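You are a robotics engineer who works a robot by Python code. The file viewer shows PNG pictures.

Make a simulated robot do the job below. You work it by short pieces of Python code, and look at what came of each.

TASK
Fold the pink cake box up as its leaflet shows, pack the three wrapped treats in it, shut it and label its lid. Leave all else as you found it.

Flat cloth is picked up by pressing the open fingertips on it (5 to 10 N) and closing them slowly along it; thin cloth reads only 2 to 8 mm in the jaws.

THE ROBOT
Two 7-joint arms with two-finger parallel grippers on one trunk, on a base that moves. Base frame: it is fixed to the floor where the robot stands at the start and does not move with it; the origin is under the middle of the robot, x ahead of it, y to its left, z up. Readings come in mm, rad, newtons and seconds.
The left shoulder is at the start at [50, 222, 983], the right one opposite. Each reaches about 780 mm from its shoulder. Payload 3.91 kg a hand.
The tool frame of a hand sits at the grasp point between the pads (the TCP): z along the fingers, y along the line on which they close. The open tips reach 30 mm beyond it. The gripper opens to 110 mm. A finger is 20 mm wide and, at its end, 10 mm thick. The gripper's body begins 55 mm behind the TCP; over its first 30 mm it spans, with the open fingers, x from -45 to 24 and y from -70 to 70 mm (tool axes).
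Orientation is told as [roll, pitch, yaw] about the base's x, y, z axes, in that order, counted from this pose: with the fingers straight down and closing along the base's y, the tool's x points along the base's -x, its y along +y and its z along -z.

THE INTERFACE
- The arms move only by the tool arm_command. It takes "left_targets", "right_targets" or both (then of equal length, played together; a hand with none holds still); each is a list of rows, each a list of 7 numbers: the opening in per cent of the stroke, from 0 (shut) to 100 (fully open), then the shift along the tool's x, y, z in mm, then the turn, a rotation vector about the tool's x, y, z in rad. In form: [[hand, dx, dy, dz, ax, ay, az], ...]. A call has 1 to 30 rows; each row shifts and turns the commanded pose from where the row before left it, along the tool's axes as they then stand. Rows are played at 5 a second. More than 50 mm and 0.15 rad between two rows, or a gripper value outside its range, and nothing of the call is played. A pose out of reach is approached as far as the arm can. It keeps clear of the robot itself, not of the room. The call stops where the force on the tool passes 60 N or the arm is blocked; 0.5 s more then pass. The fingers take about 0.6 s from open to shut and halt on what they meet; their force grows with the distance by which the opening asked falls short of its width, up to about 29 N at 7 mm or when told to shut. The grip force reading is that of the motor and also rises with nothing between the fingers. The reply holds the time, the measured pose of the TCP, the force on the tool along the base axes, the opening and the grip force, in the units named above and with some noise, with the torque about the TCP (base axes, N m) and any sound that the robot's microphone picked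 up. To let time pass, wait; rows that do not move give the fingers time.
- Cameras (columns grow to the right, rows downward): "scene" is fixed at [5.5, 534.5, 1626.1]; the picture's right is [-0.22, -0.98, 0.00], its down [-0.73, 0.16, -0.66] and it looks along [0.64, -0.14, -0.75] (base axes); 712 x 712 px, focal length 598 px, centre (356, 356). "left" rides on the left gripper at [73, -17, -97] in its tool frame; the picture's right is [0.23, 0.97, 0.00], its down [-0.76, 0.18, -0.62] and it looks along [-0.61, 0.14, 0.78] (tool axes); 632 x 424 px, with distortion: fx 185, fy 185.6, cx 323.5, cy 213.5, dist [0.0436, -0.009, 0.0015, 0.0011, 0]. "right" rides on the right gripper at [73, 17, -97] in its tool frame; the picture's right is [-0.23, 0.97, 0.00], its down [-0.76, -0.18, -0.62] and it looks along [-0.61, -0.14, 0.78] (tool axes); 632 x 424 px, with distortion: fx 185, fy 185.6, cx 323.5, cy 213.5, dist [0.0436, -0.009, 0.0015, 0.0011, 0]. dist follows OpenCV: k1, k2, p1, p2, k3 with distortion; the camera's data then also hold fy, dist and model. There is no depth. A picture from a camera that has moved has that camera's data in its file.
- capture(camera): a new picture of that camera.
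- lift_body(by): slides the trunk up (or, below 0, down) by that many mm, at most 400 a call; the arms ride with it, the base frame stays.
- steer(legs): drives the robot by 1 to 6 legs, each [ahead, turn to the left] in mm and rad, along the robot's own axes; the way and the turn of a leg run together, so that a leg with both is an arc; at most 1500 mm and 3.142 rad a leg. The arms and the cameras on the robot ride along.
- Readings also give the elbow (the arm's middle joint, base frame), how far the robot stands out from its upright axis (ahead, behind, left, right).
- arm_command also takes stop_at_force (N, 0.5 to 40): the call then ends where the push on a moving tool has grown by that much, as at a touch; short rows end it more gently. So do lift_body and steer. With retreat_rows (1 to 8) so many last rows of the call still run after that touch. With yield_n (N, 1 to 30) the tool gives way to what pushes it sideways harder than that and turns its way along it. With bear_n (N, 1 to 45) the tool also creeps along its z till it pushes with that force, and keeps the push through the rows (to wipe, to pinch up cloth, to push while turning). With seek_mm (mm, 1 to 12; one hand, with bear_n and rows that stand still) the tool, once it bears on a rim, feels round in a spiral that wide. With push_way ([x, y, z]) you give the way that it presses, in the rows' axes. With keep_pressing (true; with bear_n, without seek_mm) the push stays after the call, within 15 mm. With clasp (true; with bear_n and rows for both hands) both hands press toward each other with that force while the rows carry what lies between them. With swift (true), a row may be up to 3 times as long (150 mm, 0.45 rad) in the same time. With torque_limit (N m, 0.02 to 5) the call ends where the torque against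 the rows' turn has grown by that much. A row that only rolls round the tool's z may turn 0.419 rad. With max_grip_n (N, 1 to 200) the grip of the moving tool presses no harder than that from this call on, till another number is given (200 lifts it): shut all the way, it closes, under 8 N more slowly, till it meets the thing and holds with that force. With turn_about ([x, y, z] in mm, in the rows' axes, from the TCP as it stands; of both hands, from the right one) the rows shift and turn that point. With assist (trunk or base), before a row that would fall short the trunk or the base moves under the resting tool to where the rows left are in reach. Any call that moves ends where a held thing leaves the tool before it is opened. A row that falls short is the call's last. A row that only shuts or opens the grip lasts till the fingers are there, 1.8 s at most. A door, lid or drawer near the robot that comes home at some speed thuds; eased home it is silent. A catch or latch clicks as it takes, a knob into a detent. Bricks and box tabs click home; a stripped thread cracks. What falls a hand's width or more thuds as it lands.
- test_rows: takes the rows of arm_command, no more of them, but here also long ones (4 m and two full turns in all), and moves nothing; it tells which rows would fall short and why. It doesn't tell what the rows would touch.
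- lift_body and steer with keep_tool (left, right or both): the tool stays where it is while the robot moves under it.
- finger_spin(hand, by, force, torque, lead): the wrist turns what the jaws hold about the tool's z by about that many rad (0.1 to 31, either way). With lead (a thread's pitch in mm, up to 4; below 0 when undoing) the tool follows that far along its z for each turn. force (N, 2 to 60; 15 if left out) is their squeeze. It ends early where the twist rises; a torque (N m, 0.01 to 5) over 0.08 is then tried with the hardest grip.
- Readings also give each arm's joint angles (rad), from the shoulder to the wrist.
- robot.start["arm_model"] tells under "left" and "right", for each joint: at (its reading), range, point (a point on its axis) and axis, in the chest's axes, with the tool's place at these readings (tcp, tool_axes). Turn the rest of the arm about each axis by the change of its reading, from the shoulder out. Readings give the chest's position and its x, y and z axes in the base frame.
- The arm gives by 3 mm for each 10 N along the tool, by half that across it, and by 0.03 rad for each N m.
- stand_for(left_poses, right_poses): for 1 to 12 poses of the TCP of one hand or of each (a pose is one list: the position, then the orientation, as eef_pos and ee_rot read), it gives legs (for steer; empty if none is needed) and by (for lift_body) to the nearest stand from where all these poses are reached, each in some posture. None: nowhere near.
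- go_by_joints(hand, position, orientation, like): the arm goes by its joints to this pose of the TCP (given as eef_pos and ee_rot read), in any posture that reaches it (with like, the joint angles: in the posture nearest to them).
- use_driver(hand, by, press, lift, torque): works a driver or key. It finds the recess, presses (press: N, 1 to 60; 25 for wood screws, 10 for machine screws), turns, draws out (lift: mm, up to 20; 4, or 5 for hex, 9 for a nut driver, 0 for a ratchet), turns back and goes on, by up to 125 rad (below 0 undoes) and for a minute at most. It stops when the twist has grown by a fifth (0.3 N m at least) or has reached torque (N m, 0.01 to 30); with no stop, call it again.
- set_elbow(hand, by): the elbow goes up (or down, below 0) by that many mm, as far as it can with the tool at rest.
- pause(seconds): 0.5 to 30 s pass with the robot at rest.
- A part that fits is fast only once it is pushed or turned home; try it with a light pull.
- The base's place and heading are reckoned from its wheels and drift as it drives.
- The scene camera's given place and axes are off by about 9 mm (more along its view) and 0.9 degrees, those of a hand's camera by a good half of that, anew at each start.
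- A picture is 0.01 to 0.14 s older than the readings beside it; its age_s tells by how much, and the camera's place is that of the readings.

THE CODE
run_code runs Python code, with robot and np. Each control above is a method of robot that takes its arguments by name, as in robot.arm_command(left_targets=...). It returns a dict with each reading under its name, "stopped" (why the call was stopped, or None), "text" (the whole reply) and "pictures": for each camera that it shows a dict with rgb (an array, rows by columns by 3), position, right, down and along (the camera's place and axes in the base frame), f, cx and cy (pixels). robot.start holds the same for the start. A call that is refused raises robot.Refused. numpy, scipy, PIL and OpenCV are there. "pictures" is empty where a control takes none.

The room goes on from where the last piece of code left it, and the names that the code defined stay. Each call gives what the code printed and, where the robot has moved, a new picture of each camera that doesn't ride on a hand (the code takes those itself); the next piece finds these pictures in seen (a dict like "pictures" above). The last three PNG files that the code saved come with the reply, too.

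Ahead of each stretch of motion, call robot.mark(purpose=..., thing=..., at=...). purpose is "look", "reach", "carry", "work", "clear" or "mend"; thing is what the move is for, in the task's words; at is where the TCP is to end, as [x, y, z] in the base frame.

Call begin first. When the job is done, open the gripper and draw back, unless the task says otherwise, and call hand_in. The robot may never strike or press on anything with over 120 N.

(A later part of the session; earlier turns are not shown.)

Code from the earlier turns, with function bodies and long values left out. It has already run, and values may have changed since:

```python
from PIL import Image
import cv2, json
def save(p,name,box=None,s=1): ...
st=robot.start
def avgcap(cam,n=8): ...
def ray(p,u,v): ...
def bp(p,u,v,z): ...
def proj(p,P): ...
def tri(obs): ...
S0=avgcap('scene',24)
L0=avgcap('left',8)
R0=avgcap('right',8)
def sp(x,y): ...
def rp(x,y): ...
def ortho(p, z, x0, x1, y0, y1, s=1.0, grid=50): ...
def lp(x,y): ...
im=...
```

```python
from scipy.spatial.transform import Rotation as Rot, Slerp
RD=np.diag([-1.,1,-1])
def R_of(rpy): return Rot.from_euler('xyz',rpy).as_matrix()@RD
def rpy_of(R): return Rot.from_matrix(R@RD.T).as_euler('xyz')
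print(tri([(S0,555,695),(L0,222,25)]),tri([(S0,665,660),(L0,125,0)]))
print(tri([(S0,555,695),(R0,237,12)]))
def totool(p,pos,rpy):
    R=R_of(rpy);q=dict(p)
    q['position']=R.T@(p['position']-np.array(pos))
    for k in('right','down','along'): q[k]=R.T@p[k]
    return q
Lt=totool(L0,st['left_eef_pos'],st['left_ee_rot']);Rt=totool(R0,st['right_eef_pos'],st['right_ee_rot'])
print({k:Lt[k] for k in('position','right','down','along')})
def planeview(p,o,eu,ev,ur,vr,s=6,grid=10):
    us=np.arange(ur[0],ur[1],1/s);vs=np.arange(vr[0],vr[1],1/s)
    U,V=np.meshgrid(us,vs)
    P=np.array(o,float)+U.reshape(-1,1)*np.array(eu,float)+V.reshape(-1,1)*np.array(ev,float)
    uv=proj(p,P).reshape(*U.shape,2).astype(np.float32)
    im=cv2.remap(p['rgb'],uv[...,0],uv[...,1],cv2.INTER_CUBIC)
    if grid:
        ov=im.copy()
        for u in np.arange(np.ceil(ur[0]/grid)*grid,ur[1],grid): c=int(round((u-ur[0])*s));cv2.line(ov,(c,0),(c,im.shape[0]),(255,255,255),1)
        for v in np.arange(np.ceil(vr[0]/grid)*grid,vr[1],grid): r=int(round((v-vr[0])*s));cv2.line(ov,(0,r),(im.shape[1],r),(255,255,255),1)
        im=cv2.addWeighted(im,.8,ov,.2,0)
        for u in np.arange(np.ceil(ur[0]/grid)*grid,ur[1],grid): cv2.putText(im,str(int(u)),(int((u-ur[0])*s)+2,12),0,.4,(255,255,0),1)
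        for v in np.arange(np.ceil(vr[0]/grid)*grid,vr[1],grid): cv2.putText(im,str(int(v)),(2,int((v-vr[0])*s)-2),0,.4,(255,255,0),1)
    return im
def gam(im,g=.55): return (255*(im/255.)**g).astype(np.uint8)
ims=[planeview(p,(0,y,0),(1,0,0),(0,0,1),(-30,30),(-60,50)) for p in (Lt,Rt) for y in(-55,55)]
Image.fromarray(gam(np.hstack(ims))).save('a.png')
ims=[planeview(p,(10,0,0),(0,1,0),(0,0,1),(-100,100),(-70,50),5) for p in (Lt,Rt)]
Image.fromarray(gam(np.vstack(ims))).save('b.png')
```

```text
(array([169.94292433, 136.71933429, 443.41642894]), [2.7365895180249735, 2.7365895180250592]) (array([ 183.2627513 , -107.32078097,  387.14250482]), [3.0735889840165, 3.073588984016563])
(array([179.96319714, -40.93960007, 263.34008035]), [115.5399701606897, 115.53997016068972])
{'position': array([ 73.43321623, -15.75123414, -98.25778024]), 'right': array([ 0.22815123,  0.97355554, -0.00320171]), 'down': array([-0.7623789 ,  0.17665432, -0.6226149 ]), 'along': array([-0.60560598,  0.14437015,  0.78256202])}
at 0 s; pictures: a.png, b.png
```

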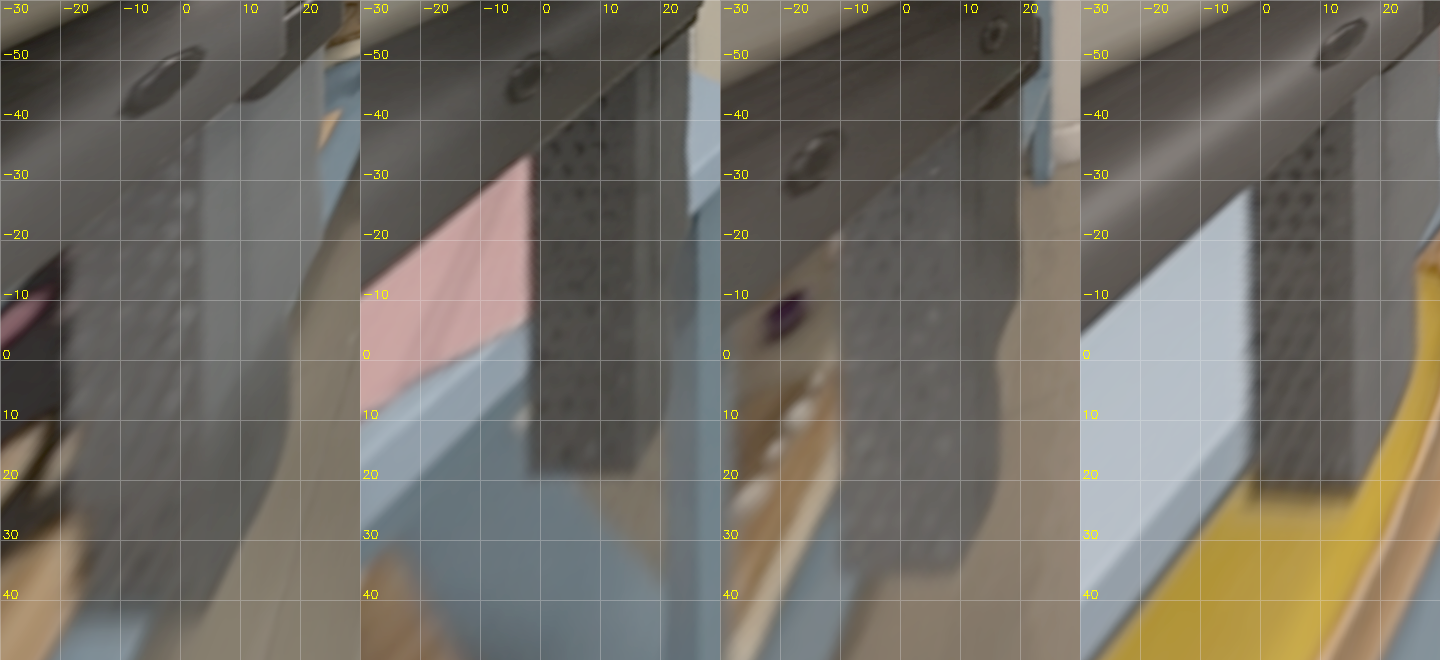

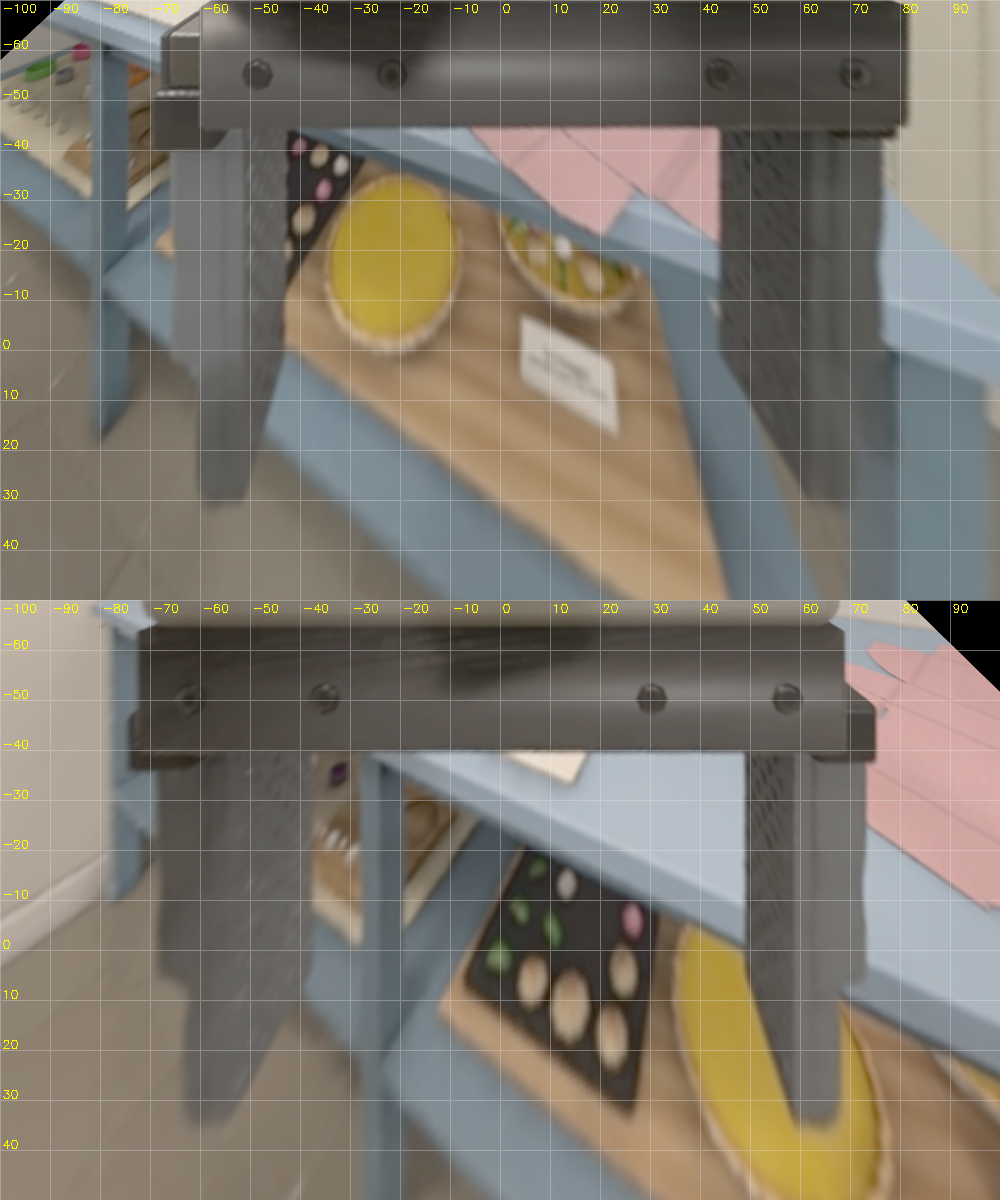

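```python
AM=st['arm_model']
def unit(v): v=np.array(v,float); return v/np.linalg.norm(v)
def rv(v): return Rot.from_rotvec(v).as_matrix()
def Rz(a): return rv([0,0,a])
def Ry(a): return rv([0,a,0])
def Rx(a): return rv([a,0,0])
D=np.pi/180
def Rtool(z,x):
    z=unit(z);x=np.array(x,float);x=unit(x-z*(x@z));return np.stack([x,np.cross(z,x),z],1)
def rod(a,t):
    K=np.array([[0,-a[2],a[1]],[a[2],0,-a[0]],[-a[1],a[0],0]]);return np.eye(3)+np.sin(t)*K+(1-np.cos(t))*K@K
_M={h:dict(at=np.array(AM[h]['at']),pt=np.array(AM[h]['point']),ax=np.array([unit(a) for a in AM[h]['axis']]),tcp=np.array(AM[h]['tcp']),R=Rot.from_matrix(np.array(AM[h]['tool_axes']).T).as_matrix(),rg=np.array(AM[h]['range'])) for h in AM}
def fk(h,q):
    m=_M[h];R=np.eye(3);t=np.zeros(3);pts=[];axs=[]
    for i in range(7):
        pts.append(R@m['pt'][i]+t);axs.append(R@m['ax'][i])
        Ri=rod(m['ax'][i],q[i]-m['at'][i]);t=t+R@(m['pt'][i]-Ri@m['pt'][i]);R=R@Ri
    return R@m['tcp']+t,R@m['R'],np.array(pts),np.array(axs)
def ik(h,p,R,q0,it=60,ns=.15):
    rg=_M[h]['rg'];q=np.array(q0,float);mid=rg.mean(1);hw=(rg[:,1]-rg[:,0])/2
    for k in range(it):
        pp,RR,pts,axs=fk(h,q)
        e=np.r_[(p-pp)/200,Rot.from_matrix(R@RR.T).as_rotvec()]
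        J=np.vstack([np.cross(axs,pp-pts).T/200,axs.T])
        Ji=J.T@np.linalg.inv(J@J.T+2e-3*np.eye(6))
        u=(q-mid)/hw;g=-u**5/hw
        dq=Ji@e+(ns*(np.eye(7)-Ji@J)@g if k<it-8 else 0)
        n=np.abs(dq).max()
        if n>.3:dq*=.3/n
        q=np.clip(q+dq,rg[:,0],rg[:,1])
    pp,RR,pts,axs=fk(h,q)
    return q,np.linalg.norm(p-pp)+200*Rot.from_matrix(R@RR.T).magnitude(),np.minimum(q-rg[:,0],rg[:,1]-q),pts
def tipTCP(tip,R,off=(0,0,30)): return np.array(tip,float)-R@np.array(off,float)
def side(tilt,yaw=0,x=(0,0,1),s=1):
    # s=1: left hand pointing -Y ; tilt below level; yaw toward +X
    z=np.array([np.sin(yaw*D)*np.cos(tilt*D),-s*np.cos(yaw*D)*np.cos(tilt*D),-np.sin(tilt*D)]);return Rtool(z,x)
def front(t): return Rtool([np.sin(t*D),0,-np.cos(t*D)],[-1,0,-.01])
KL=[((137,112,-14),side(0,0,(1,0,0))),((126,100,35),side(0,0,(1,0,1))),((87,100,60),side(0)),((51,100,55),side(0)),((90,160,50),side(10)),((35,90,45),side(15)),((-137,100,-14),side(15,20)),((-87,100,55),side(15,20)),((-35,90,45),side(15,10)),((0,262,-14),side(20,0,(-1,0,0))),((0,118,140),side(45,0,(-1,0,0))),((0,112,90),front(0)),((0,112,20),front(0))]
R34=Rz(34*D)
KR=[(np.array([118,-198,0])+R34@np.array([0,-40,0]),R34@front(35)),((0,-40,0),front(35)),((0,-40,0),front(0)),((90,-160,45),side(35,0,s=-1)),((35,-90,45),side(35,15,s=-1)),((-90,-160,45),side(35,0,s=-1)),((0,-262,-4),side(25,0,(-1,0,0),-1)),((0,-118,140),side(45,0,(-1,0,0),-1)),((0,-112,20),front(0))]
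def evalstand(X,Y,hd,zc,verbose=False):
    Rb=Rz(hd*D);o=np.array([X,Y,zc-777.]);out=[]
    for h,K in(('left',KL),('right',KR)):
        q=np.array(st[h+'_joint angles']);w=[]
        for tip,R in K:
            q,e,m,pts=ik(h,Rb.T@(tipTCP(tip,R)-o),Rb.T@R,q,40)
            w.append(m.min()-e/20)
            if verbose: print(h,np.round(tip),np.round(q,2),round(e,1),round(m.min(),2),np.round(Rb@pts[3]+o))
        out.append(round(min(w),2))
    return out
for Y in(-60,20,100):
  for hd in(0,-15):
    print(Y,hd,[evalstand(-410,Y,hd,zc) for zc in(982,1060,1140)])
```

```text
-60 0 [[np.float64(-14.06), np.float64(-0.15)], [np.float64(-2.51), np.float64(-0.39)], [np.float64(-5.69), np.float64(-2.02)]]
-60 -15 [[np.float64(-23.69), np.float64(0.02)], [np.float64(-9.08), np.float64(-0.56)], [np.float64(-78.06), np.float64(-2.74)]]
20 0 [[np.float64(-0.07), np.float64(-0.84)], [np.float64(-1.08), np.float64(-1.29)], [np.float64(-3.6), np.float64(-3.56)]]
20 -15 [[np.float64(-4.43), np.float64(-2.13)], [np.float64(-0.9), np.float64(-2.43)], [np.float64(-76.32), np.float64(-4.67)]]
100 0 [[np.float64(-0.01), np.float64(-3.8)], [np.float64(-0.35), np.float64(-4.32)], [np.float64(-2.32), np.float64(-6.06)]]
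100 -15 [[np.float64(-6.2), np.float64(-4.82)], [np.float64(-0.24), np.float64(-5.52)], [np.float64(-2.25), np.float64(-7.74)]]
at 0 s; pictures: none, as the robot has not moved
```

```python
np.set_printoptions(suppress=True,linewidth=170)
print(evalstand(-400,40,0,982,True))
print(evalstand(-400,40,0,1030,True))
```

```text
left [137 112 -14] [ 1.24  0.59 -1.77  0.96  0.17  1.22 -0.5 ] 0.0 0.79 [-108.  412.  117.]
left [126 100  35] [ 1.21  0.69 -1.54  1.18 -0.03  1.08 -1.11] 0.0 0.92 [-124.  437.  120.]
left [ 87 100  60] [ 1.08  0.82 -1.31  1.46 -0.21  0.97 -1.75] 0.0 1.04 [-157.  468.  108.]
left [ 51 100  55] [ 0.99  0.91 -1.26  1.62 -0.24  0.89 -1.75] 0.0 0.89 [-181.  485.  102.]
left [ 90 160  50] [ 1.13  0.93 -1.29  1.43 -0.38  1.09 -1.61] 0.0 0.92 [-173.  489.  127.]
left [35 90 45] [ 1.14  0.96 -1.35  1.78 -0.56  0.78 -1.42] 0.0 0.74 [-179.  495.  131.]
left [-137  100  -14] [ 0.23  1.37 -1.06  2.51 -0.81  0.02 -1.58] 3.9 0.0 [-323.  550.  131.]
left [-87 100  55] [ 1.46  1.39 -1.94  2.51 -0.96  0.03 -1.02] 10.0 0.0 [-278.  551.  190.]
left [-35  90  45] [ 1.03  1.19 -1.36  2.21 -0.73  0.4  -1.25] 0.0 0.3 [-238.  532.  143.]
left [  0 262 -14] [ 0.28  1.   -0.28  1.63 -0.91  1.41 -3.  ] 0.5 0.0 [-286.  509.   51.]
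left [  0 118 140] [ 1.21  0.82 -0.78  1.95 -1.24  1.44 -2.04] 0.0 0.56 [-146.  470.  143.]
left [  0 112  90] [ 1.83  0.49 -1.54  1.8  -1.31  1.67 -1.81] 0.0 0.34 [-88. 385. 276.]
left [  0 112  20] [ 1.79  0.5  -1.71  1.86 -1.4   1.49 -1.8 ] 0.0 0.52 [-85. 387. 261.]
right [ 140. -231.    0.] [ 1.38  1.16 -1.41  1.76 -1.65  0.96 -3.  ] 27.5 0.0 [-214. -447.  182.]
right [  0 -40   0] [ 1.6   0.56 -1.7   2.34 -2.23  1.61 -1.35] 0.0 0.18 [ -88. -325.  209.]
right [  0 -40   0] [ 1.7   0.53 -1.68  1.88 -1.47  1.5  -1.8 ] 0.0 0.51 [ -85. -315.  238.]
right [  90 -160   45] [ 1.41  1.04 -1.44  1.43 -0.72  1.24 -1.37] 0.0 0.76 [-185. -429.  180.]
right [ 35 -90  45] [ 1.4   1.21 -1.48  2.   -1.01  0.75 -0.82] 0.0 0.51 [-229. -454.  185.]
right [ -90 -160   45] [ 1.25  1.61 -1.38  2.18 -0.72  1.03 -1.31] 0.0 0.33 [-340. -480.  206.]
right [   0 -262   -4] [ 0.36  1.16 -0.33  1.46 -0.83  1.55 -3.  ] 23.7 0.0 [-289. -452.   94.]
right [   0 -118  140] [ 1.12  1.01 -0.67  1.9  -1.11  1.53 -2.24] 0.0 0.48 [-192. -428.  146.]
right [   0 -112   20] [ 1.58  0.76 -1.47  1.96 -1.52  1.67 -1.93] 0.0 0.34 [-120. -373.  210.]
[np.float64(-0.5), np.float64(-1.37)]
left [137 112 -14] [ 1.07  0.49 -1.57  0.75 -0.    1.31 -0.5 ] 0.0 0.69 [-112.  386.  122.]
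left [126 100  35] [ 1.05  0.62 -1.39  1.05 -0.16  1.15 -1.13] 0.0 0.86 [-128.  419.  130.]
left [ 87 100  60] [ 0.92  0.75 -1.18  1.36 -0.33  1.03 -1.78] 0.0 0.98 [-163.  452.  119.]
left [ 51 100  55] [ 0.82  0.83 -1.14  1.53 -0.35  0.96 -1.78] 0.0 0.99 [-188.  471.  114.]
left [ 90 160  50] [ 0.97  0.87 -1.17  1.34 -0.47  1.12 -1.67] 0.0 0.88 [-175.  477.  142.]
left [35 90 45] [ 0.96  0.91 -1.24  1.71 -0.63  0.81 -1.49] 0.0 0.81 [-185.  485.  144.]
left [-137  100  -14] [-0.01  1.24 -0.92  2.38 -0.66  0.1  -1.88] 0.0 0.13 [-339.  539.  141.]
left [-87 100  55] [ 0.84  1.34 -1.47  2.44 -0.72  0.05 -1.45] 0.0 0.08 [-283.  547.  195.]
left [-35  90  45] [ 0.86  1.14 -1.32  2.13 -0.69  0.4  -1.44] 0.0 0.38 [-240.  525.  165.]
left [  0 262 -14] [ 0.2   0.77 -0.1   1.53 -1.14  1.56 -3.  ] 6.0 0.0 [-288.  469.   47.]
left [  0 118 140] [ 0.99  0.79 -0.68  1.99 -1.37  1.46 -2.08] 0.0 0.52 [-158.  464.  146.]
left [  0 112  90] [ 1.68  0.5  -1.51  1.85 -1.45  1.66 -1.79] 0.0 0.35 [-81. 388. 283.]
left [  0 112  20] [ 1.64  0.5  -1.7   1.87 -1.54  1.46 -1.78] 0.0 0.54 [-80. 388. 270.]
right [ 140. -231.    0.] [ 1.36  1.14 -1.54  1.73 -1.68  0.81 -3.  ] 27.6 0.0 [-211. -445.  224.]
right [  0 -40   0] [ 1.45  0.56 -1.76  2.3  -2.41  1.59 -1.34] 0.0 0.21 [ -90. -324.  218.]
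right [  0 -40   0] [ 1.58  0.53 -1.69  1.87 -1.6   1.46 -1.79] 0.0 0.55 [ -83. -315.  253.]
right [  90 -160   45] [ 1.27  1.02 -1.39  1.39 -0.76  1.21 -1.44] 0.0 0.8 [-184. -425.  205.]
right [ 35 -90  45] [ 1.23  1.19 -1.45  1.97 -1.05  0.68 -0.91] 0.0 0.55 [-228. -451.  213.]
right [ -90 -160   45] [ 1.05  1.57 -1.36  2.15 -0.74  0.94 -1.44] 0.0 0.37 [-331. -480.  247.]
right [   0 -262   -4] [ 0.25  0.91 -0.07  1.38 -1.1   1.7  -3.  ] 22.9 0.0 [-285. -416.   80.]
right [   0 -118  140] [ 0.89  0.98 -0.54  1.94 -1.22  1.52 -2.29] 0.0 0.49 [-204. -423.  156.]
right [   0 -112   20] [ 1.4   0.76 -1.41  1.97 -1.67  1.66 -1.94] 0.0 0.35 [-123. -372.  217.]
[np.float64(-0.3), np.float64(-1.38)]
at 0 s; pictures: none, as the robot has not moved
```

```python
def runseq(h,K,q,X,Y,hd,zc,n=4):
    Rb=Rz(hd*D);o=np.array([X,Y,zc-777.])
    for tip,R in K:
        q,e,m,pts=ik(h,Rb.T@(tipTCP(tip,R)-o),Rb.T@R,q,80,.3)
        print(h,np.round(tip),np.round(q,2),round(e,1),round(m.min(),2),np.round(Rb@pts[3]+o))
runseq('left',KL[::-1],st['left_joint angles'],-410,20,0,1020)
r=robot.test_rows(left_targets=[[100,-100,0,0,0,0,0],[100,-400,0,0,0,0,0]])
print(r)
```

```text
left [  0 112  20] [-1.15  2.57  1.1   1.86  1.83 -1.21  1.25] 53.9 0.0 [-119.  389.  340.]
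left [  0 112  90] [-1.08  2.57  1.2   1.83  1.96 -1.36  1.21] 33.7 0.0 [-127.  389.  358.]
left [  0 118 140] [-0.93  2.2   0.94  1.94  2.56 -0.85  0.53] 0.0 0.23 [-202.  473.  347.]
left [  0 262 -14] [-1.15  1.98  0.74  1.49  2.86 -1.13 -0.59] 163.6 0.0 [-235.  510.  282.]
left [-35  90  45] [-1.15  1.92  1.04  2.21  2.86 -0.32  1.13] 258.5 0.0 [-248.  516.  282.]
left [-87 100  55] [-1.15  1.66  1.02  2.51  2.86 -0.06  1.08] 272.8 0.0 [-317.  537.  251.]
left [-137  100  -14] [-0.39  1.16 -0.41  2.37  2.06 -0.31  1.7 ] 0.0 0.14 [-391.  511.  118.]
left [35 90 45] [ 0.54  0.67 -0.52  1.67  2.01 -1.19  1.95] 0.0 0.81 [-223.  419.   46.]
left [ 90 160  50] [ 0.65  0.61 -0.41  1.28  2.1  -1.46  1.76] 0.0 0.55 [-195.  406.   55.]
left [ 51 100  55] [ 0.44  0.48 -0.29  1.49  2.08 -1.35  1.79] 0.0 0.66 [-229.  373.    9.]
left [ 87 100  60] [ 0.57  0.43 -0.32  1.31  2.07 -1.4   1.76] 0.0 0.61 [-197.  359.   23.]
left [126 100  35] [ 0.72  0.38 -0.44  0.99  2.13 -1.44  2.38] 0.0 0.56 [-161.  346.   46.]
left [137 112 -14] [ 0.82  0.35 -0.58  0.67  2.24 -1.52  2.93] 0.0 0.07 [-142.  334.   61.]
{'stopped': None, 'text': 'left hand would fall short: row 2 (row 2: joint 1, 2 at its end (1 is at the shoulder); short by 183.0 mm and 0.0 rad; no clear posture reaches the last pose from here; it does with the base 200.0 mm ahead and 0.0 to the left and the trunk moved by 150.0; with assist the robot looks for a place from which the rows are in reach)', 'left hand would fall short': 'row 2 (row 2: joint 1, 2 at its end (1 is at the shoulder); short by 183.0 mm and 0.0 rad; no clear posture reaches the last pose from here; it does with the base 200.0 mm ahead and 0.0 to the left and the trunk moved by 150.0; with assist the robot looks for a place from which the rows are in reach)',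 'pictures': {}}
at 0 s; pictures: scene
```

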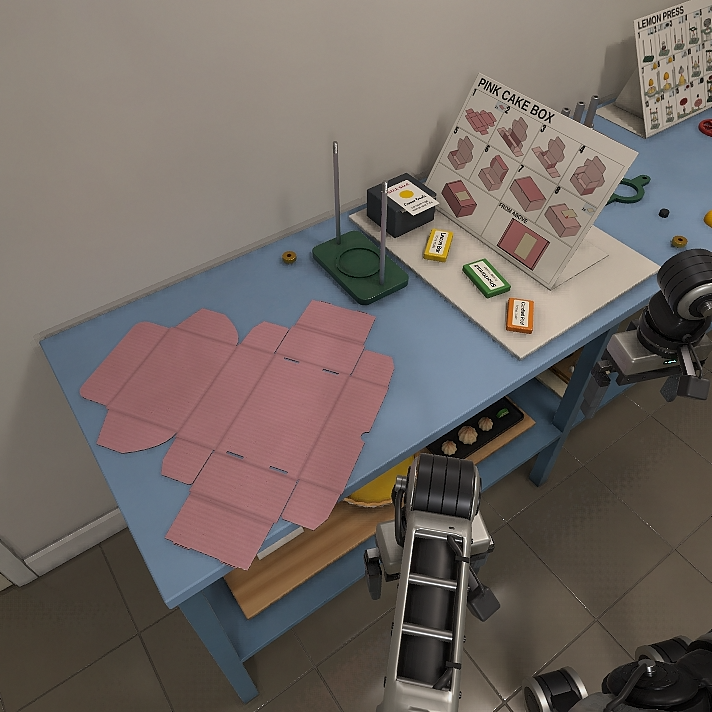

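```python
for c in('left','right'):
    ps=[robot.capture(camera=c)['pictures'][c] for i in range(4)]
    for p in ps: print(c,p['position'],p['along'])
print({k:Rt[k] for k in('position','right','down','along')})
def zoom(p,box,s=8,g=1,step=10):
    im=cv2.resize(p['rgb'][box[1]:box[3],box[0]:box[2]],None,fx=s,fy=s,interpolation=cv2.INTER_CUBIC)
    if g!=1: im=gam(im,g)
    im=np.ascontiguousarray(im)
    for u in range(-(-box[0]//step)*step,box[2],step):
        c=int((u-box[0]+.5)*s);cv2.line(im,(c,0),(c,8),(255,255,0),1);cv2.putText(im,str(u),(c-12,20),0,.38,(255,255,0),1)
    for v in range(-(-box[1]//step)*step,box[3],step):
        r=int((v-box[1]+.5)*s);cv2.line(im,(0,r),(8,r),(255,255,0),1);cv2.putText(im,str(v),(10,r+4),0,.38,(255,255,0),1)
    return im
def drawline(im,p,A,B,box,s,col=(255,0,0),n=20):
    uv=proj(p,np.linspace(A,B,n))
    if (uv<-5e3).any(): return
    uv=(uv-np.array(box[:2])+.5)*s-.5
    cv2.polylines(im,[np.round(uv*16).astype(np.int32)],False,col,1,cv2.LINE_AA,4)
Image.fromarray(np.hstack([zoom(L0,(190,150,270,245),8,.5),zoom(L0,(380,180,470,275),8,.5)])).save('a.png')
Image.fromarray(np.hstack([zoom(R0,(195,180,285,275),8,.5),zoom(R0,(395,145,485,240),8,.5)])).save('b.png')
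```

```text
left [ 179.4  375.2 1058.4] [ 0.6061  0.1448 -0.7821]
left [ 179.4  375.2 1058.4] [ 0.6061  0.1448 -0.7821]
left [ 179.4  375.2 1058.4] [ 0.6061  0.1448 -0.7821]
left [ 179.4  375.2 1058.4] [ 0.6061  0.1448 -0.7821]
right [ 326.9   75.  1111.5] [ 0.6083 -0.1416 -0.781 ]
right [ 326.9   75.  1111.5] [ 0.6083 -0.1416 -0.781 ]
right [ 326.9   75.  1111.5] [ 0.6083 -0.1416 -0.781 ]
right [ 326.9   75.  1111.5] [ 0.6083 -0.1416 -0.781 ]
{'position': array([ 72.9790271,  16.6684105, -95.5104481]), 'right': array([-0.22757377,  0.97377265,  0.0007462 ]), 'down': array([-0.75989774, -0.17703516, -0.62553756]), 'along': array([-0.60893879, -0.14298855,  0.78024885])}
at 0 s; pictures: a.png, b.png
```

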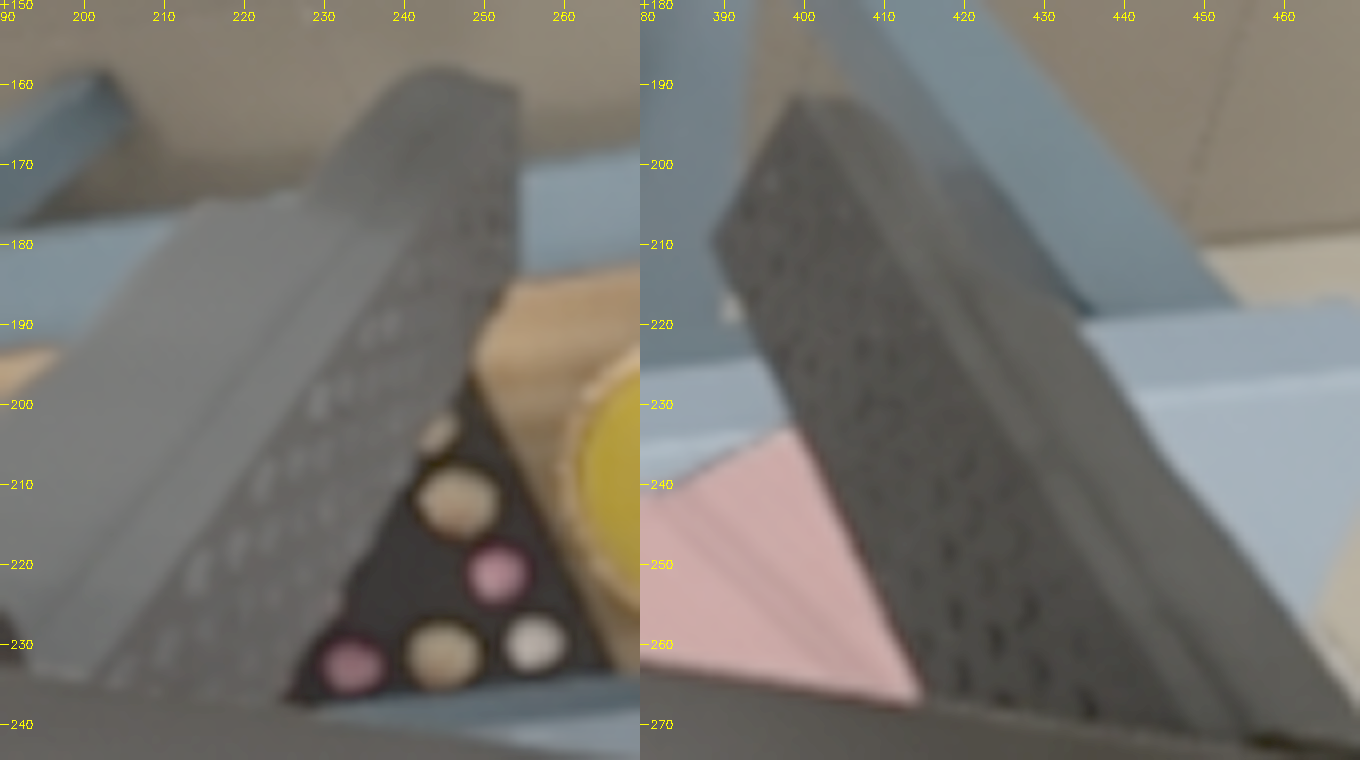

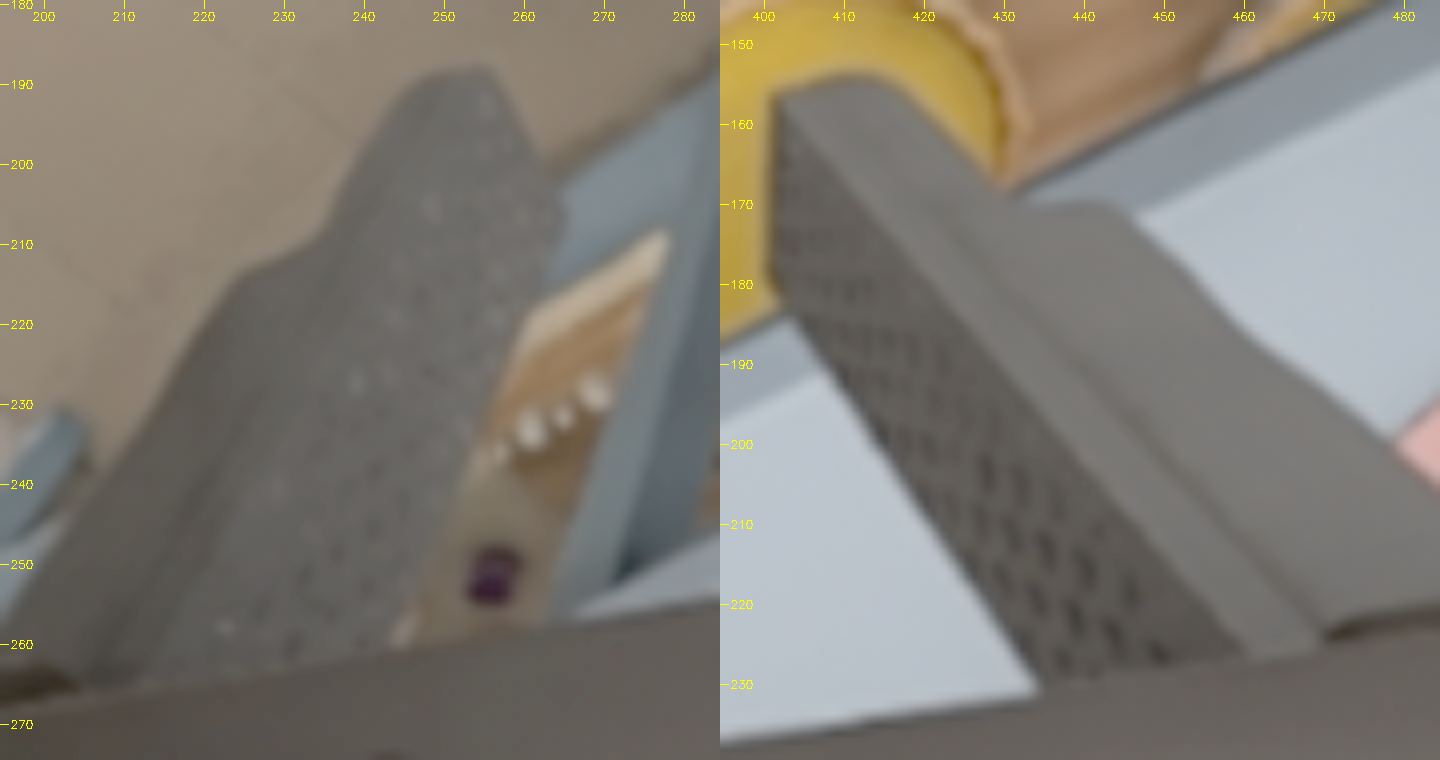

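```python
from scipy.optimize import least_squares
NOM={'left':dict(position=np.array([73.2,-16.6,-97.]),right=np.array([.2278,.9737,0]),down=np.array([-.7605,.1779,-.6245]),along=np.array([-.6081,.1423,.7810])),
     'right':dict(position=np.array([73.2,16.6,-97.]),right=np.array([-.2278,.9737,0]),down=np.array([-.7605,-.1779,-.6245]),along=np.array([-.6081,-.1423,.7810]))}
INTR={k:L0[k] for k in('f','fy','cx','cy','dist')}
def camtool(h,c):
    n=NOM[h];R=rv(c[3:6]);q=dict(INTR);q['position']=n['position']+c[:3]
    for k in('right','down','along'): q[k]=R@n[k]
    return q
def c25(x,y,ox,oy=130): return (ox+(x+.5)/2.5-.5,oy+(y+.5)/2.5-.5)
GP={'left':[((10,-55,30),(254.3,160.7)),((-10,-55,30),(254.3,182.5)),((10,55,30),(399,191.3)),((-10,55,30),(388,209.7))],
    'right':[((10,-55,30),(255.3,187.7)),((-10,-55,30),(265.5,206.5)),((10,55,30),(400.7,156)),((-10,55,30),(400.4,179.5))]}
GL={'left':[((-10,-55),(225,237)),((10,-55),(200.5,234)),((-10,55),(414.8,266.3)),((10,55),(448.5,270))],
    'right':[((-10,-55),(243.3,260)),((-10,55),(434.5,230.5)),((10,55),(460.5,227))]}
GS={'left':[c25(*a,80) for a in[(283,321),(476,344),(865,398),(1006,420)]],'right':[c25(a[0],a[1]-625,100) for a in[(212,1022),(350,1002),(740,947),(939,923)]]}
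def gripres(cl,cr,g):
    r=[]
    xs,zs,y1,y2,w=g
    for h,c in(('left',cl),('right',cr)):
        q=camtool(h,c)
        for P,uv in GP[h]: r+=list((proj(q,[P[0]*w/10,P[1],P[2]])[0]-uv)/.5)
        for (x,y),uv in GL[h]:
            d=ray(q,*uv);t=(y-q['position'][1])/d[1];r.append((q['position'][0]+t*d[0]-x*w/10)/.4)
        for y,uv in zip((-y1,-y2,y2,y1),GS[h]): r+=list((proj(q,[xs,y,zs])[0]-uv)/.5)
        r+=list(c[:3]/4)+list(c[3:]/(.4*D))
    r.append((w-10)/.4)
    return np.array(r)
s=least_squares(lambda x:gripres(x[:6],x[6:12],x[12:]),np.r_[np.zeros(12),24,-60,48,26,10])
print(np.round(s.x,3),np.round(s.fun,1))
print(np.round(np.sqrt(np.diag(np.linalg.inv(s.jac.T@s.jac))),3))
CAL={'left':s.x[:6].copy(),'right':s.x[6:12].copy()};GG=s.x[12:].copy()
```

```text
[ -2.202  -3.831   2.291  -0.002   0.002   0.001  -2.644  -1.655   0.667   0.005  -0.002   0.004  22.664 -62.041  45.534  25.021   9.451] [ 0.9 -0.6  1.   2.6  0.6 -0.8  1.1  0.  -3.   1.6  0.1  0.2  0.2  0.1  0.2  0.4  0.1  0.2 -0.3 -0.6 -0.6 -1.   0.6 -0.3  0.3  0.2  0.5 -0.4  0.6 -0.2  0.4 -0.4 -0.4
  0.2  0.1  1.3 -0.2 -0.2  0.6  0.  -0.2  0.2  0.1  0.1 -0.6 -0.7 -0.4  0.2  0.7 -0.3  0.5 -1.4]
[0.342 0.422 0.453 0.002 0.003 0.003 0.337 0.342 0.446 0.002 0.003 0.002 0.573 0.483 0.449 0.267 0.102]
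at 0 s; pictures: none, as the robot has not moved
```

```python
LOG=[];PICS={}
def show(r,keys=('eef_pos','ee_rot','contact_force','finger_gap','joint angles','elbow')):
    print('t',r.get('t'),'stopped:',r.get('stopped'))
    for h in('left','right'):
        if h+'_eef_pos' in r: print(' ',h,*[f"{k}={r[h+'_'+k]}" for k in keys if h+'_'+k in r])
    for k in r:
        if k not in('text','pictures','t','stopped','chest axes','trunk travel left (down, up)') and not k.startswith(('left_','right_')): print('  ',k,r[k])
    LOG.append(r)
Rready=side(45,0)
q,e,m,pts=ik('left',tipTCP((485,215,947-982),Rready),Rready,[1.3,.7,-1.4,1.4,-.9,1.3,-1.2],80,.3)
print(q,e,pts[3])
pL=tipTCP((485,215,947),Rready)
robot.mark(purpose='reach',thing='pink cake box',at=pL.tolist())
r=robot.go_by_joints(hand='left',position=pL.tolist(),orientation=rpy_of(Rready).tolist(),like=q.tolist());show(r)
```

```text
[ 1.75931259  0.99799382 -1.44762557  1.39216081 -0.80995144  1.50766848 -1.07564667] 3.329003832700879e-13 [224.34337659 461.63404052  35.73097199]
t 4.8 stopped: None
  left eef_pos=[485.3, 235.4, 968.2] ee_rot=[-0.001, 0.781, 1.567] contact_force=[0.2, 0.6, -0.2] finger_gap=110.2 joint angles=[1.726, 0.993, -1.393, 1.391, -0.838, 1.527, -1.059] elbow=[224.7, 461.9, 1011.8]
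  right eef_pos=[399.8, 58.4, 1016.0] ee_rot=[0.001, 0.001, 0.001] contact_force=[-0.8, 0.3, 0.4] finger_gap=110.0 joint angles=[1.915, -0.028, -1.237, 1.234, -1.332, 1.976, -1.773] elbow=[324.6, -196.1, 1085.7]
   robot x, y, heading [0.6, 2.2, -0.001]
   stands out [555.0, 293.0, 522.0, 293.0]
   chest position [0.3, 0.1, 981.9]
at 5 s; pictures: scene
```

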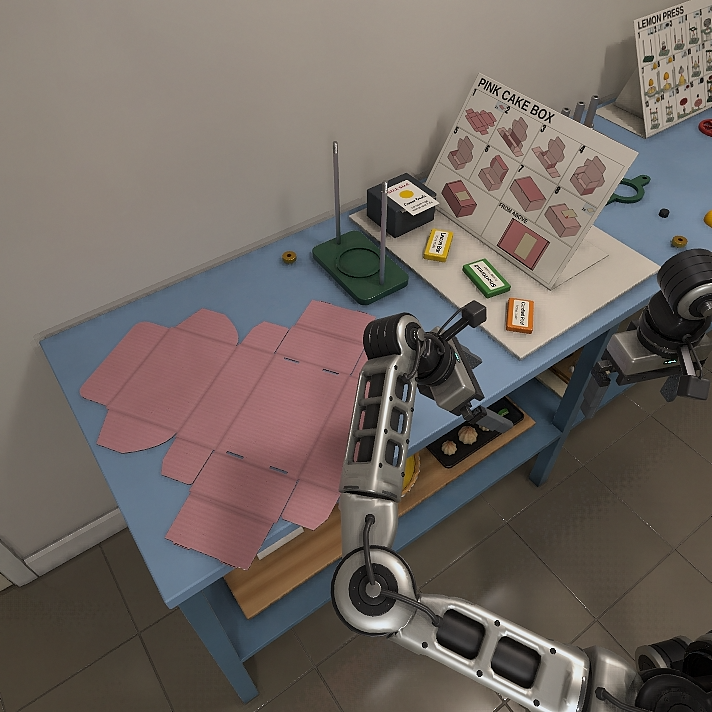

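```python
def toolpose(h,p):
    # tool pose from the picture's (nominal) camera pose
    n=NOM[h];A=np.stack([p['right'],p['down'],p['along']],1);B=np.stack([n['right'],n['down'],n['along']],1)
    R=Rot.from_matrix(A@B.T).as_matrix();return np.array(p['position'])-R@n['position'],R
def fixcam(h,p):
    t,R=toolpose(h,p);c=camtool(h,CAL[h]);q=dict(p)
    q['position']=t+R@c['position']
    for k in('right','down','along'): q[k]=R@c[k]
    q['tool']=(t,R);q['hand']=h
    return q
def snap(name,cams=('left','right','scene'),n=6):
    out={}
    for c in cams:
        p=avgcap(c,n);out[c]=p if c=='scene' else fixcam(c,p)
    PICS[name]=out;return out
PICS['start']={'scene':S0,'left':fixcam('left',L0),'right':fixcam('right',R0)}
P=snap('ready0')
print(P['left']['tool'][0],P['right']['tool'][0],pL)
save(P['left'],'a.png',s=2.4)
```

```text
[484.26370981 238.10260808 968.52768825] [ 400.14178937   58.40644913 1014.61338716] [485.         236.21320344 968.21320344]
at 5 s; pictures: a.png
```

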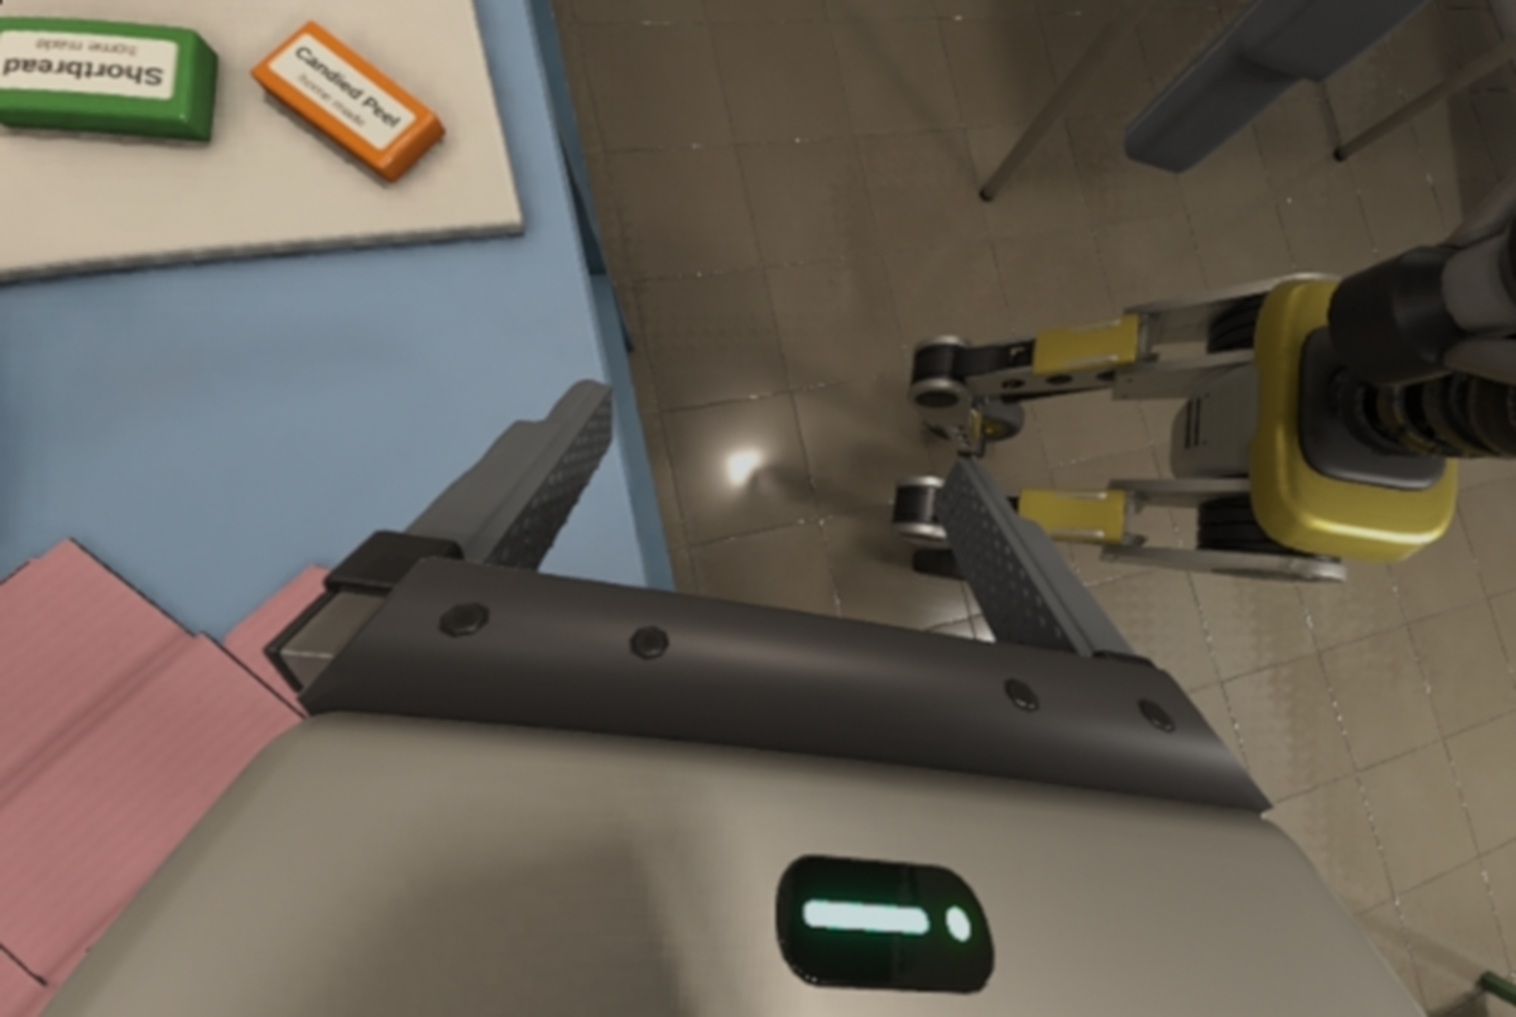

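```python
from scipy.optimize import fsolve
tgt=np.array([67,523.]);thf=22.4*D;Ra=120
def f(x):
    th,d=x;return np.array([.6,2.2])+d*np.array([np.cos(th),np.sin(th)])+Ra*np.array([np.sin(th)-np.sin(thf),np.cos(thf)-np.cos(th)])-tgt
th,d=fsolve(f,[1.5,400]);print(th,d)
robot.mark(purpose='reach',thing='pink cake box',at=(np.r_[tgt,0]+Rz(thf)@np.array([400,58,1016.])).tolist())
r=robot.steer(legs=[[0,float(th)],[float(d),0],[float(Ra*(th-thf)),float(thf-th)]]);show(r)
P=snap('stand1')
Image.fromarray(np.vstack([cv2.resize(P[c]['rgb'],None,fx=1.8,fy=1.8,interpolation=cv2.INTER_CUBIC) for c in('left','right')])).save('a.png')
```

```text
1.5900539763131827 407.6192827678723
t 14.3 stopped: None
  left eef_pos=[407.2, 921.5, 967.0] ee_rot=[0.001, 0.781, 1.983] contact_force=[1.1, -0.1, 0.0] finger_gap=110.2 joint angles=[1.723, 0.993, -1.389, 1.389, -0.838, 1.527, -1.059] elbow=[81.6, 1025.7, 1013.3]
  right eef_pos=[400.8, 724.4, 1014.7] ee_rot=[0.0, -0.002, 0.412] contact_force=[0.7, -0.3, 0.6] finger_gap=110.0 joint angles=[1.913, -0.028, -1.237, 1.234, -1.332, 1.976, -1.772] elbow=[437.7, 463.1, 1084.9]
   robot x, y, heading [55.5, 509.6, 0.413]
   stands out [555.0, 293.0, 523.0, 293.0]
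   chest position [58.4, 509.2, 981.8]
at 14 s; pictures: scene, a.png
```

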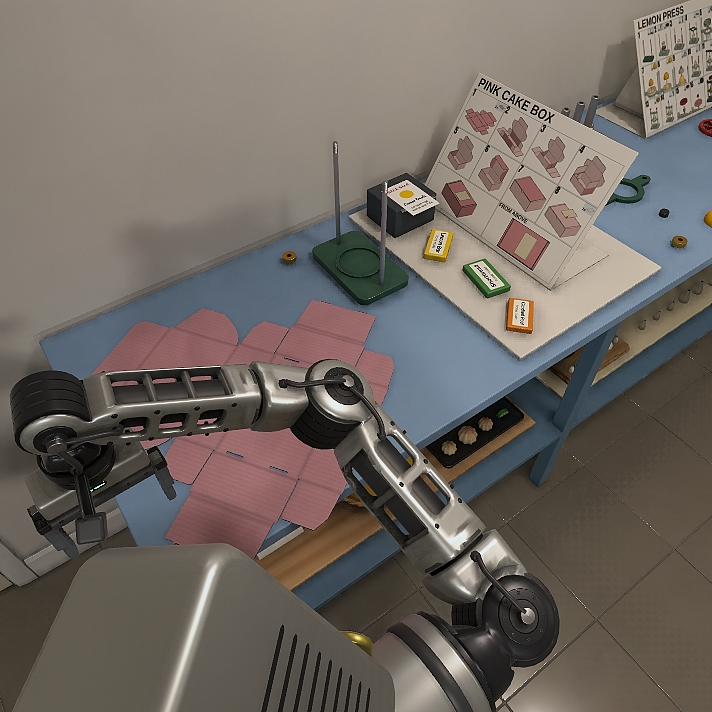

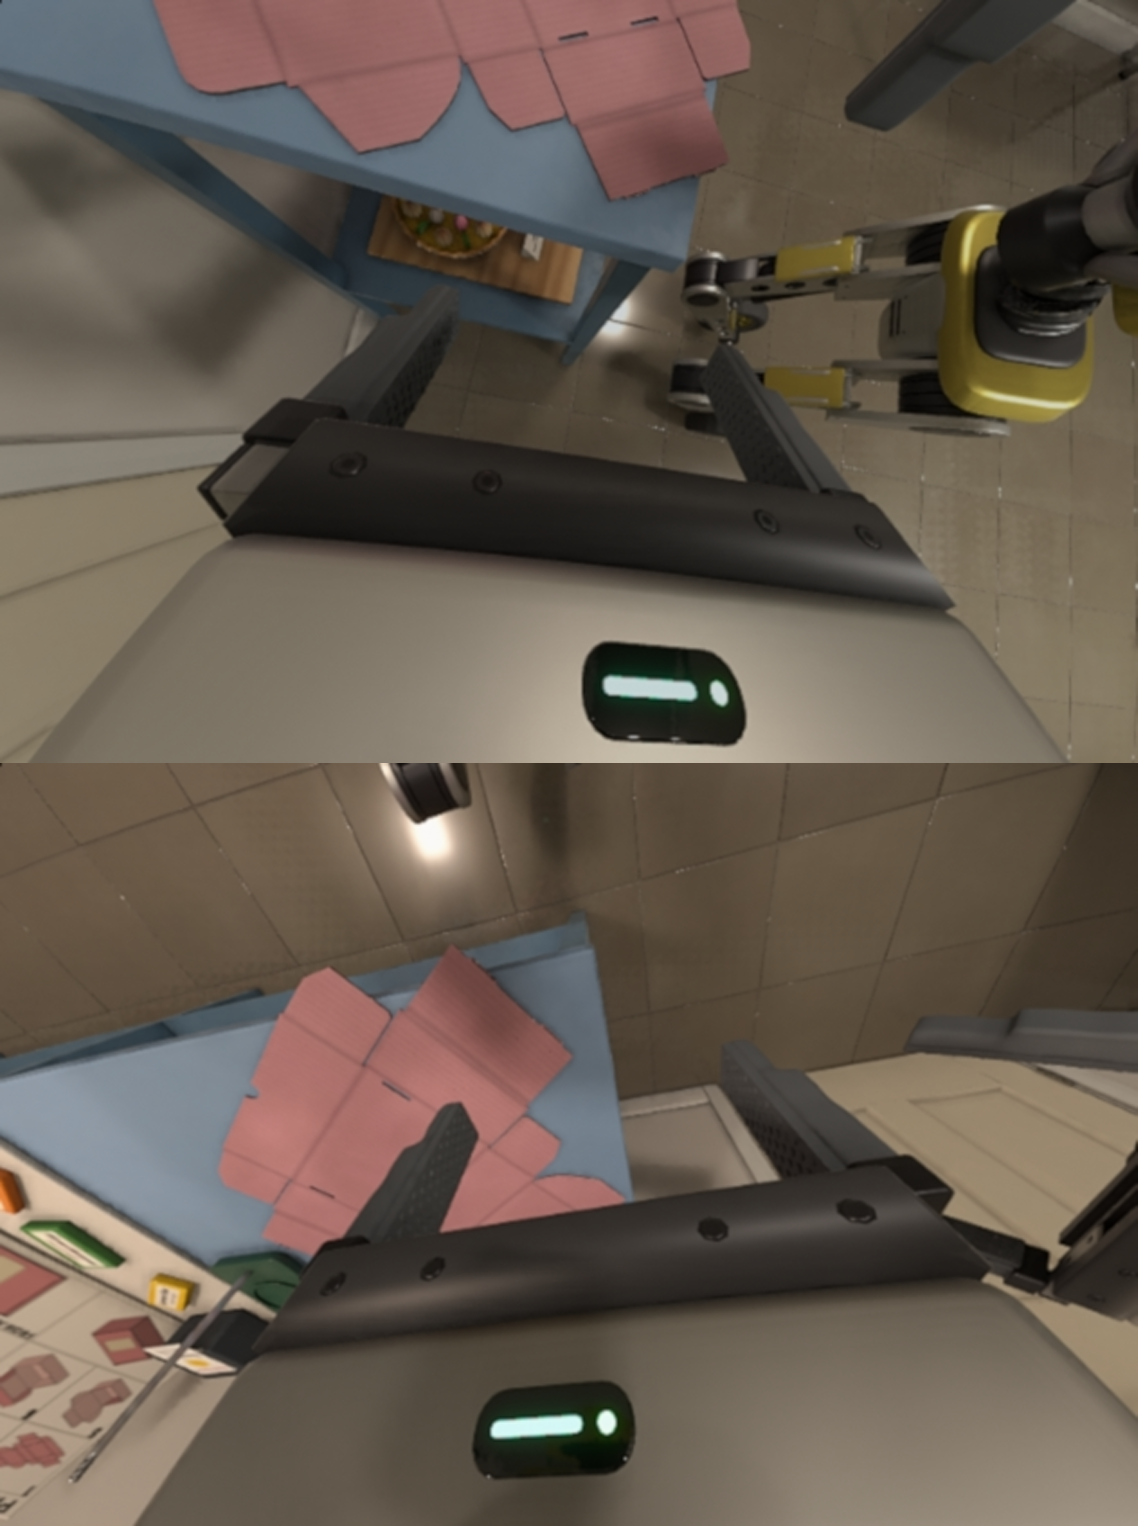

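```python
Image.fromarray(zoom(P['left'],(70,0,430,165),4.4,1,20)).save('a.png')
Image.fromarray(zoom(P['right'],(110,85,360,280),6,1,10)).save('b.png')
Image.fromarray(zoom(S0,(70,285,410,585),4.5,1,10)).save('c.png')
```

```text
at 14 s; pictures: a.png, b.png, c.png
```

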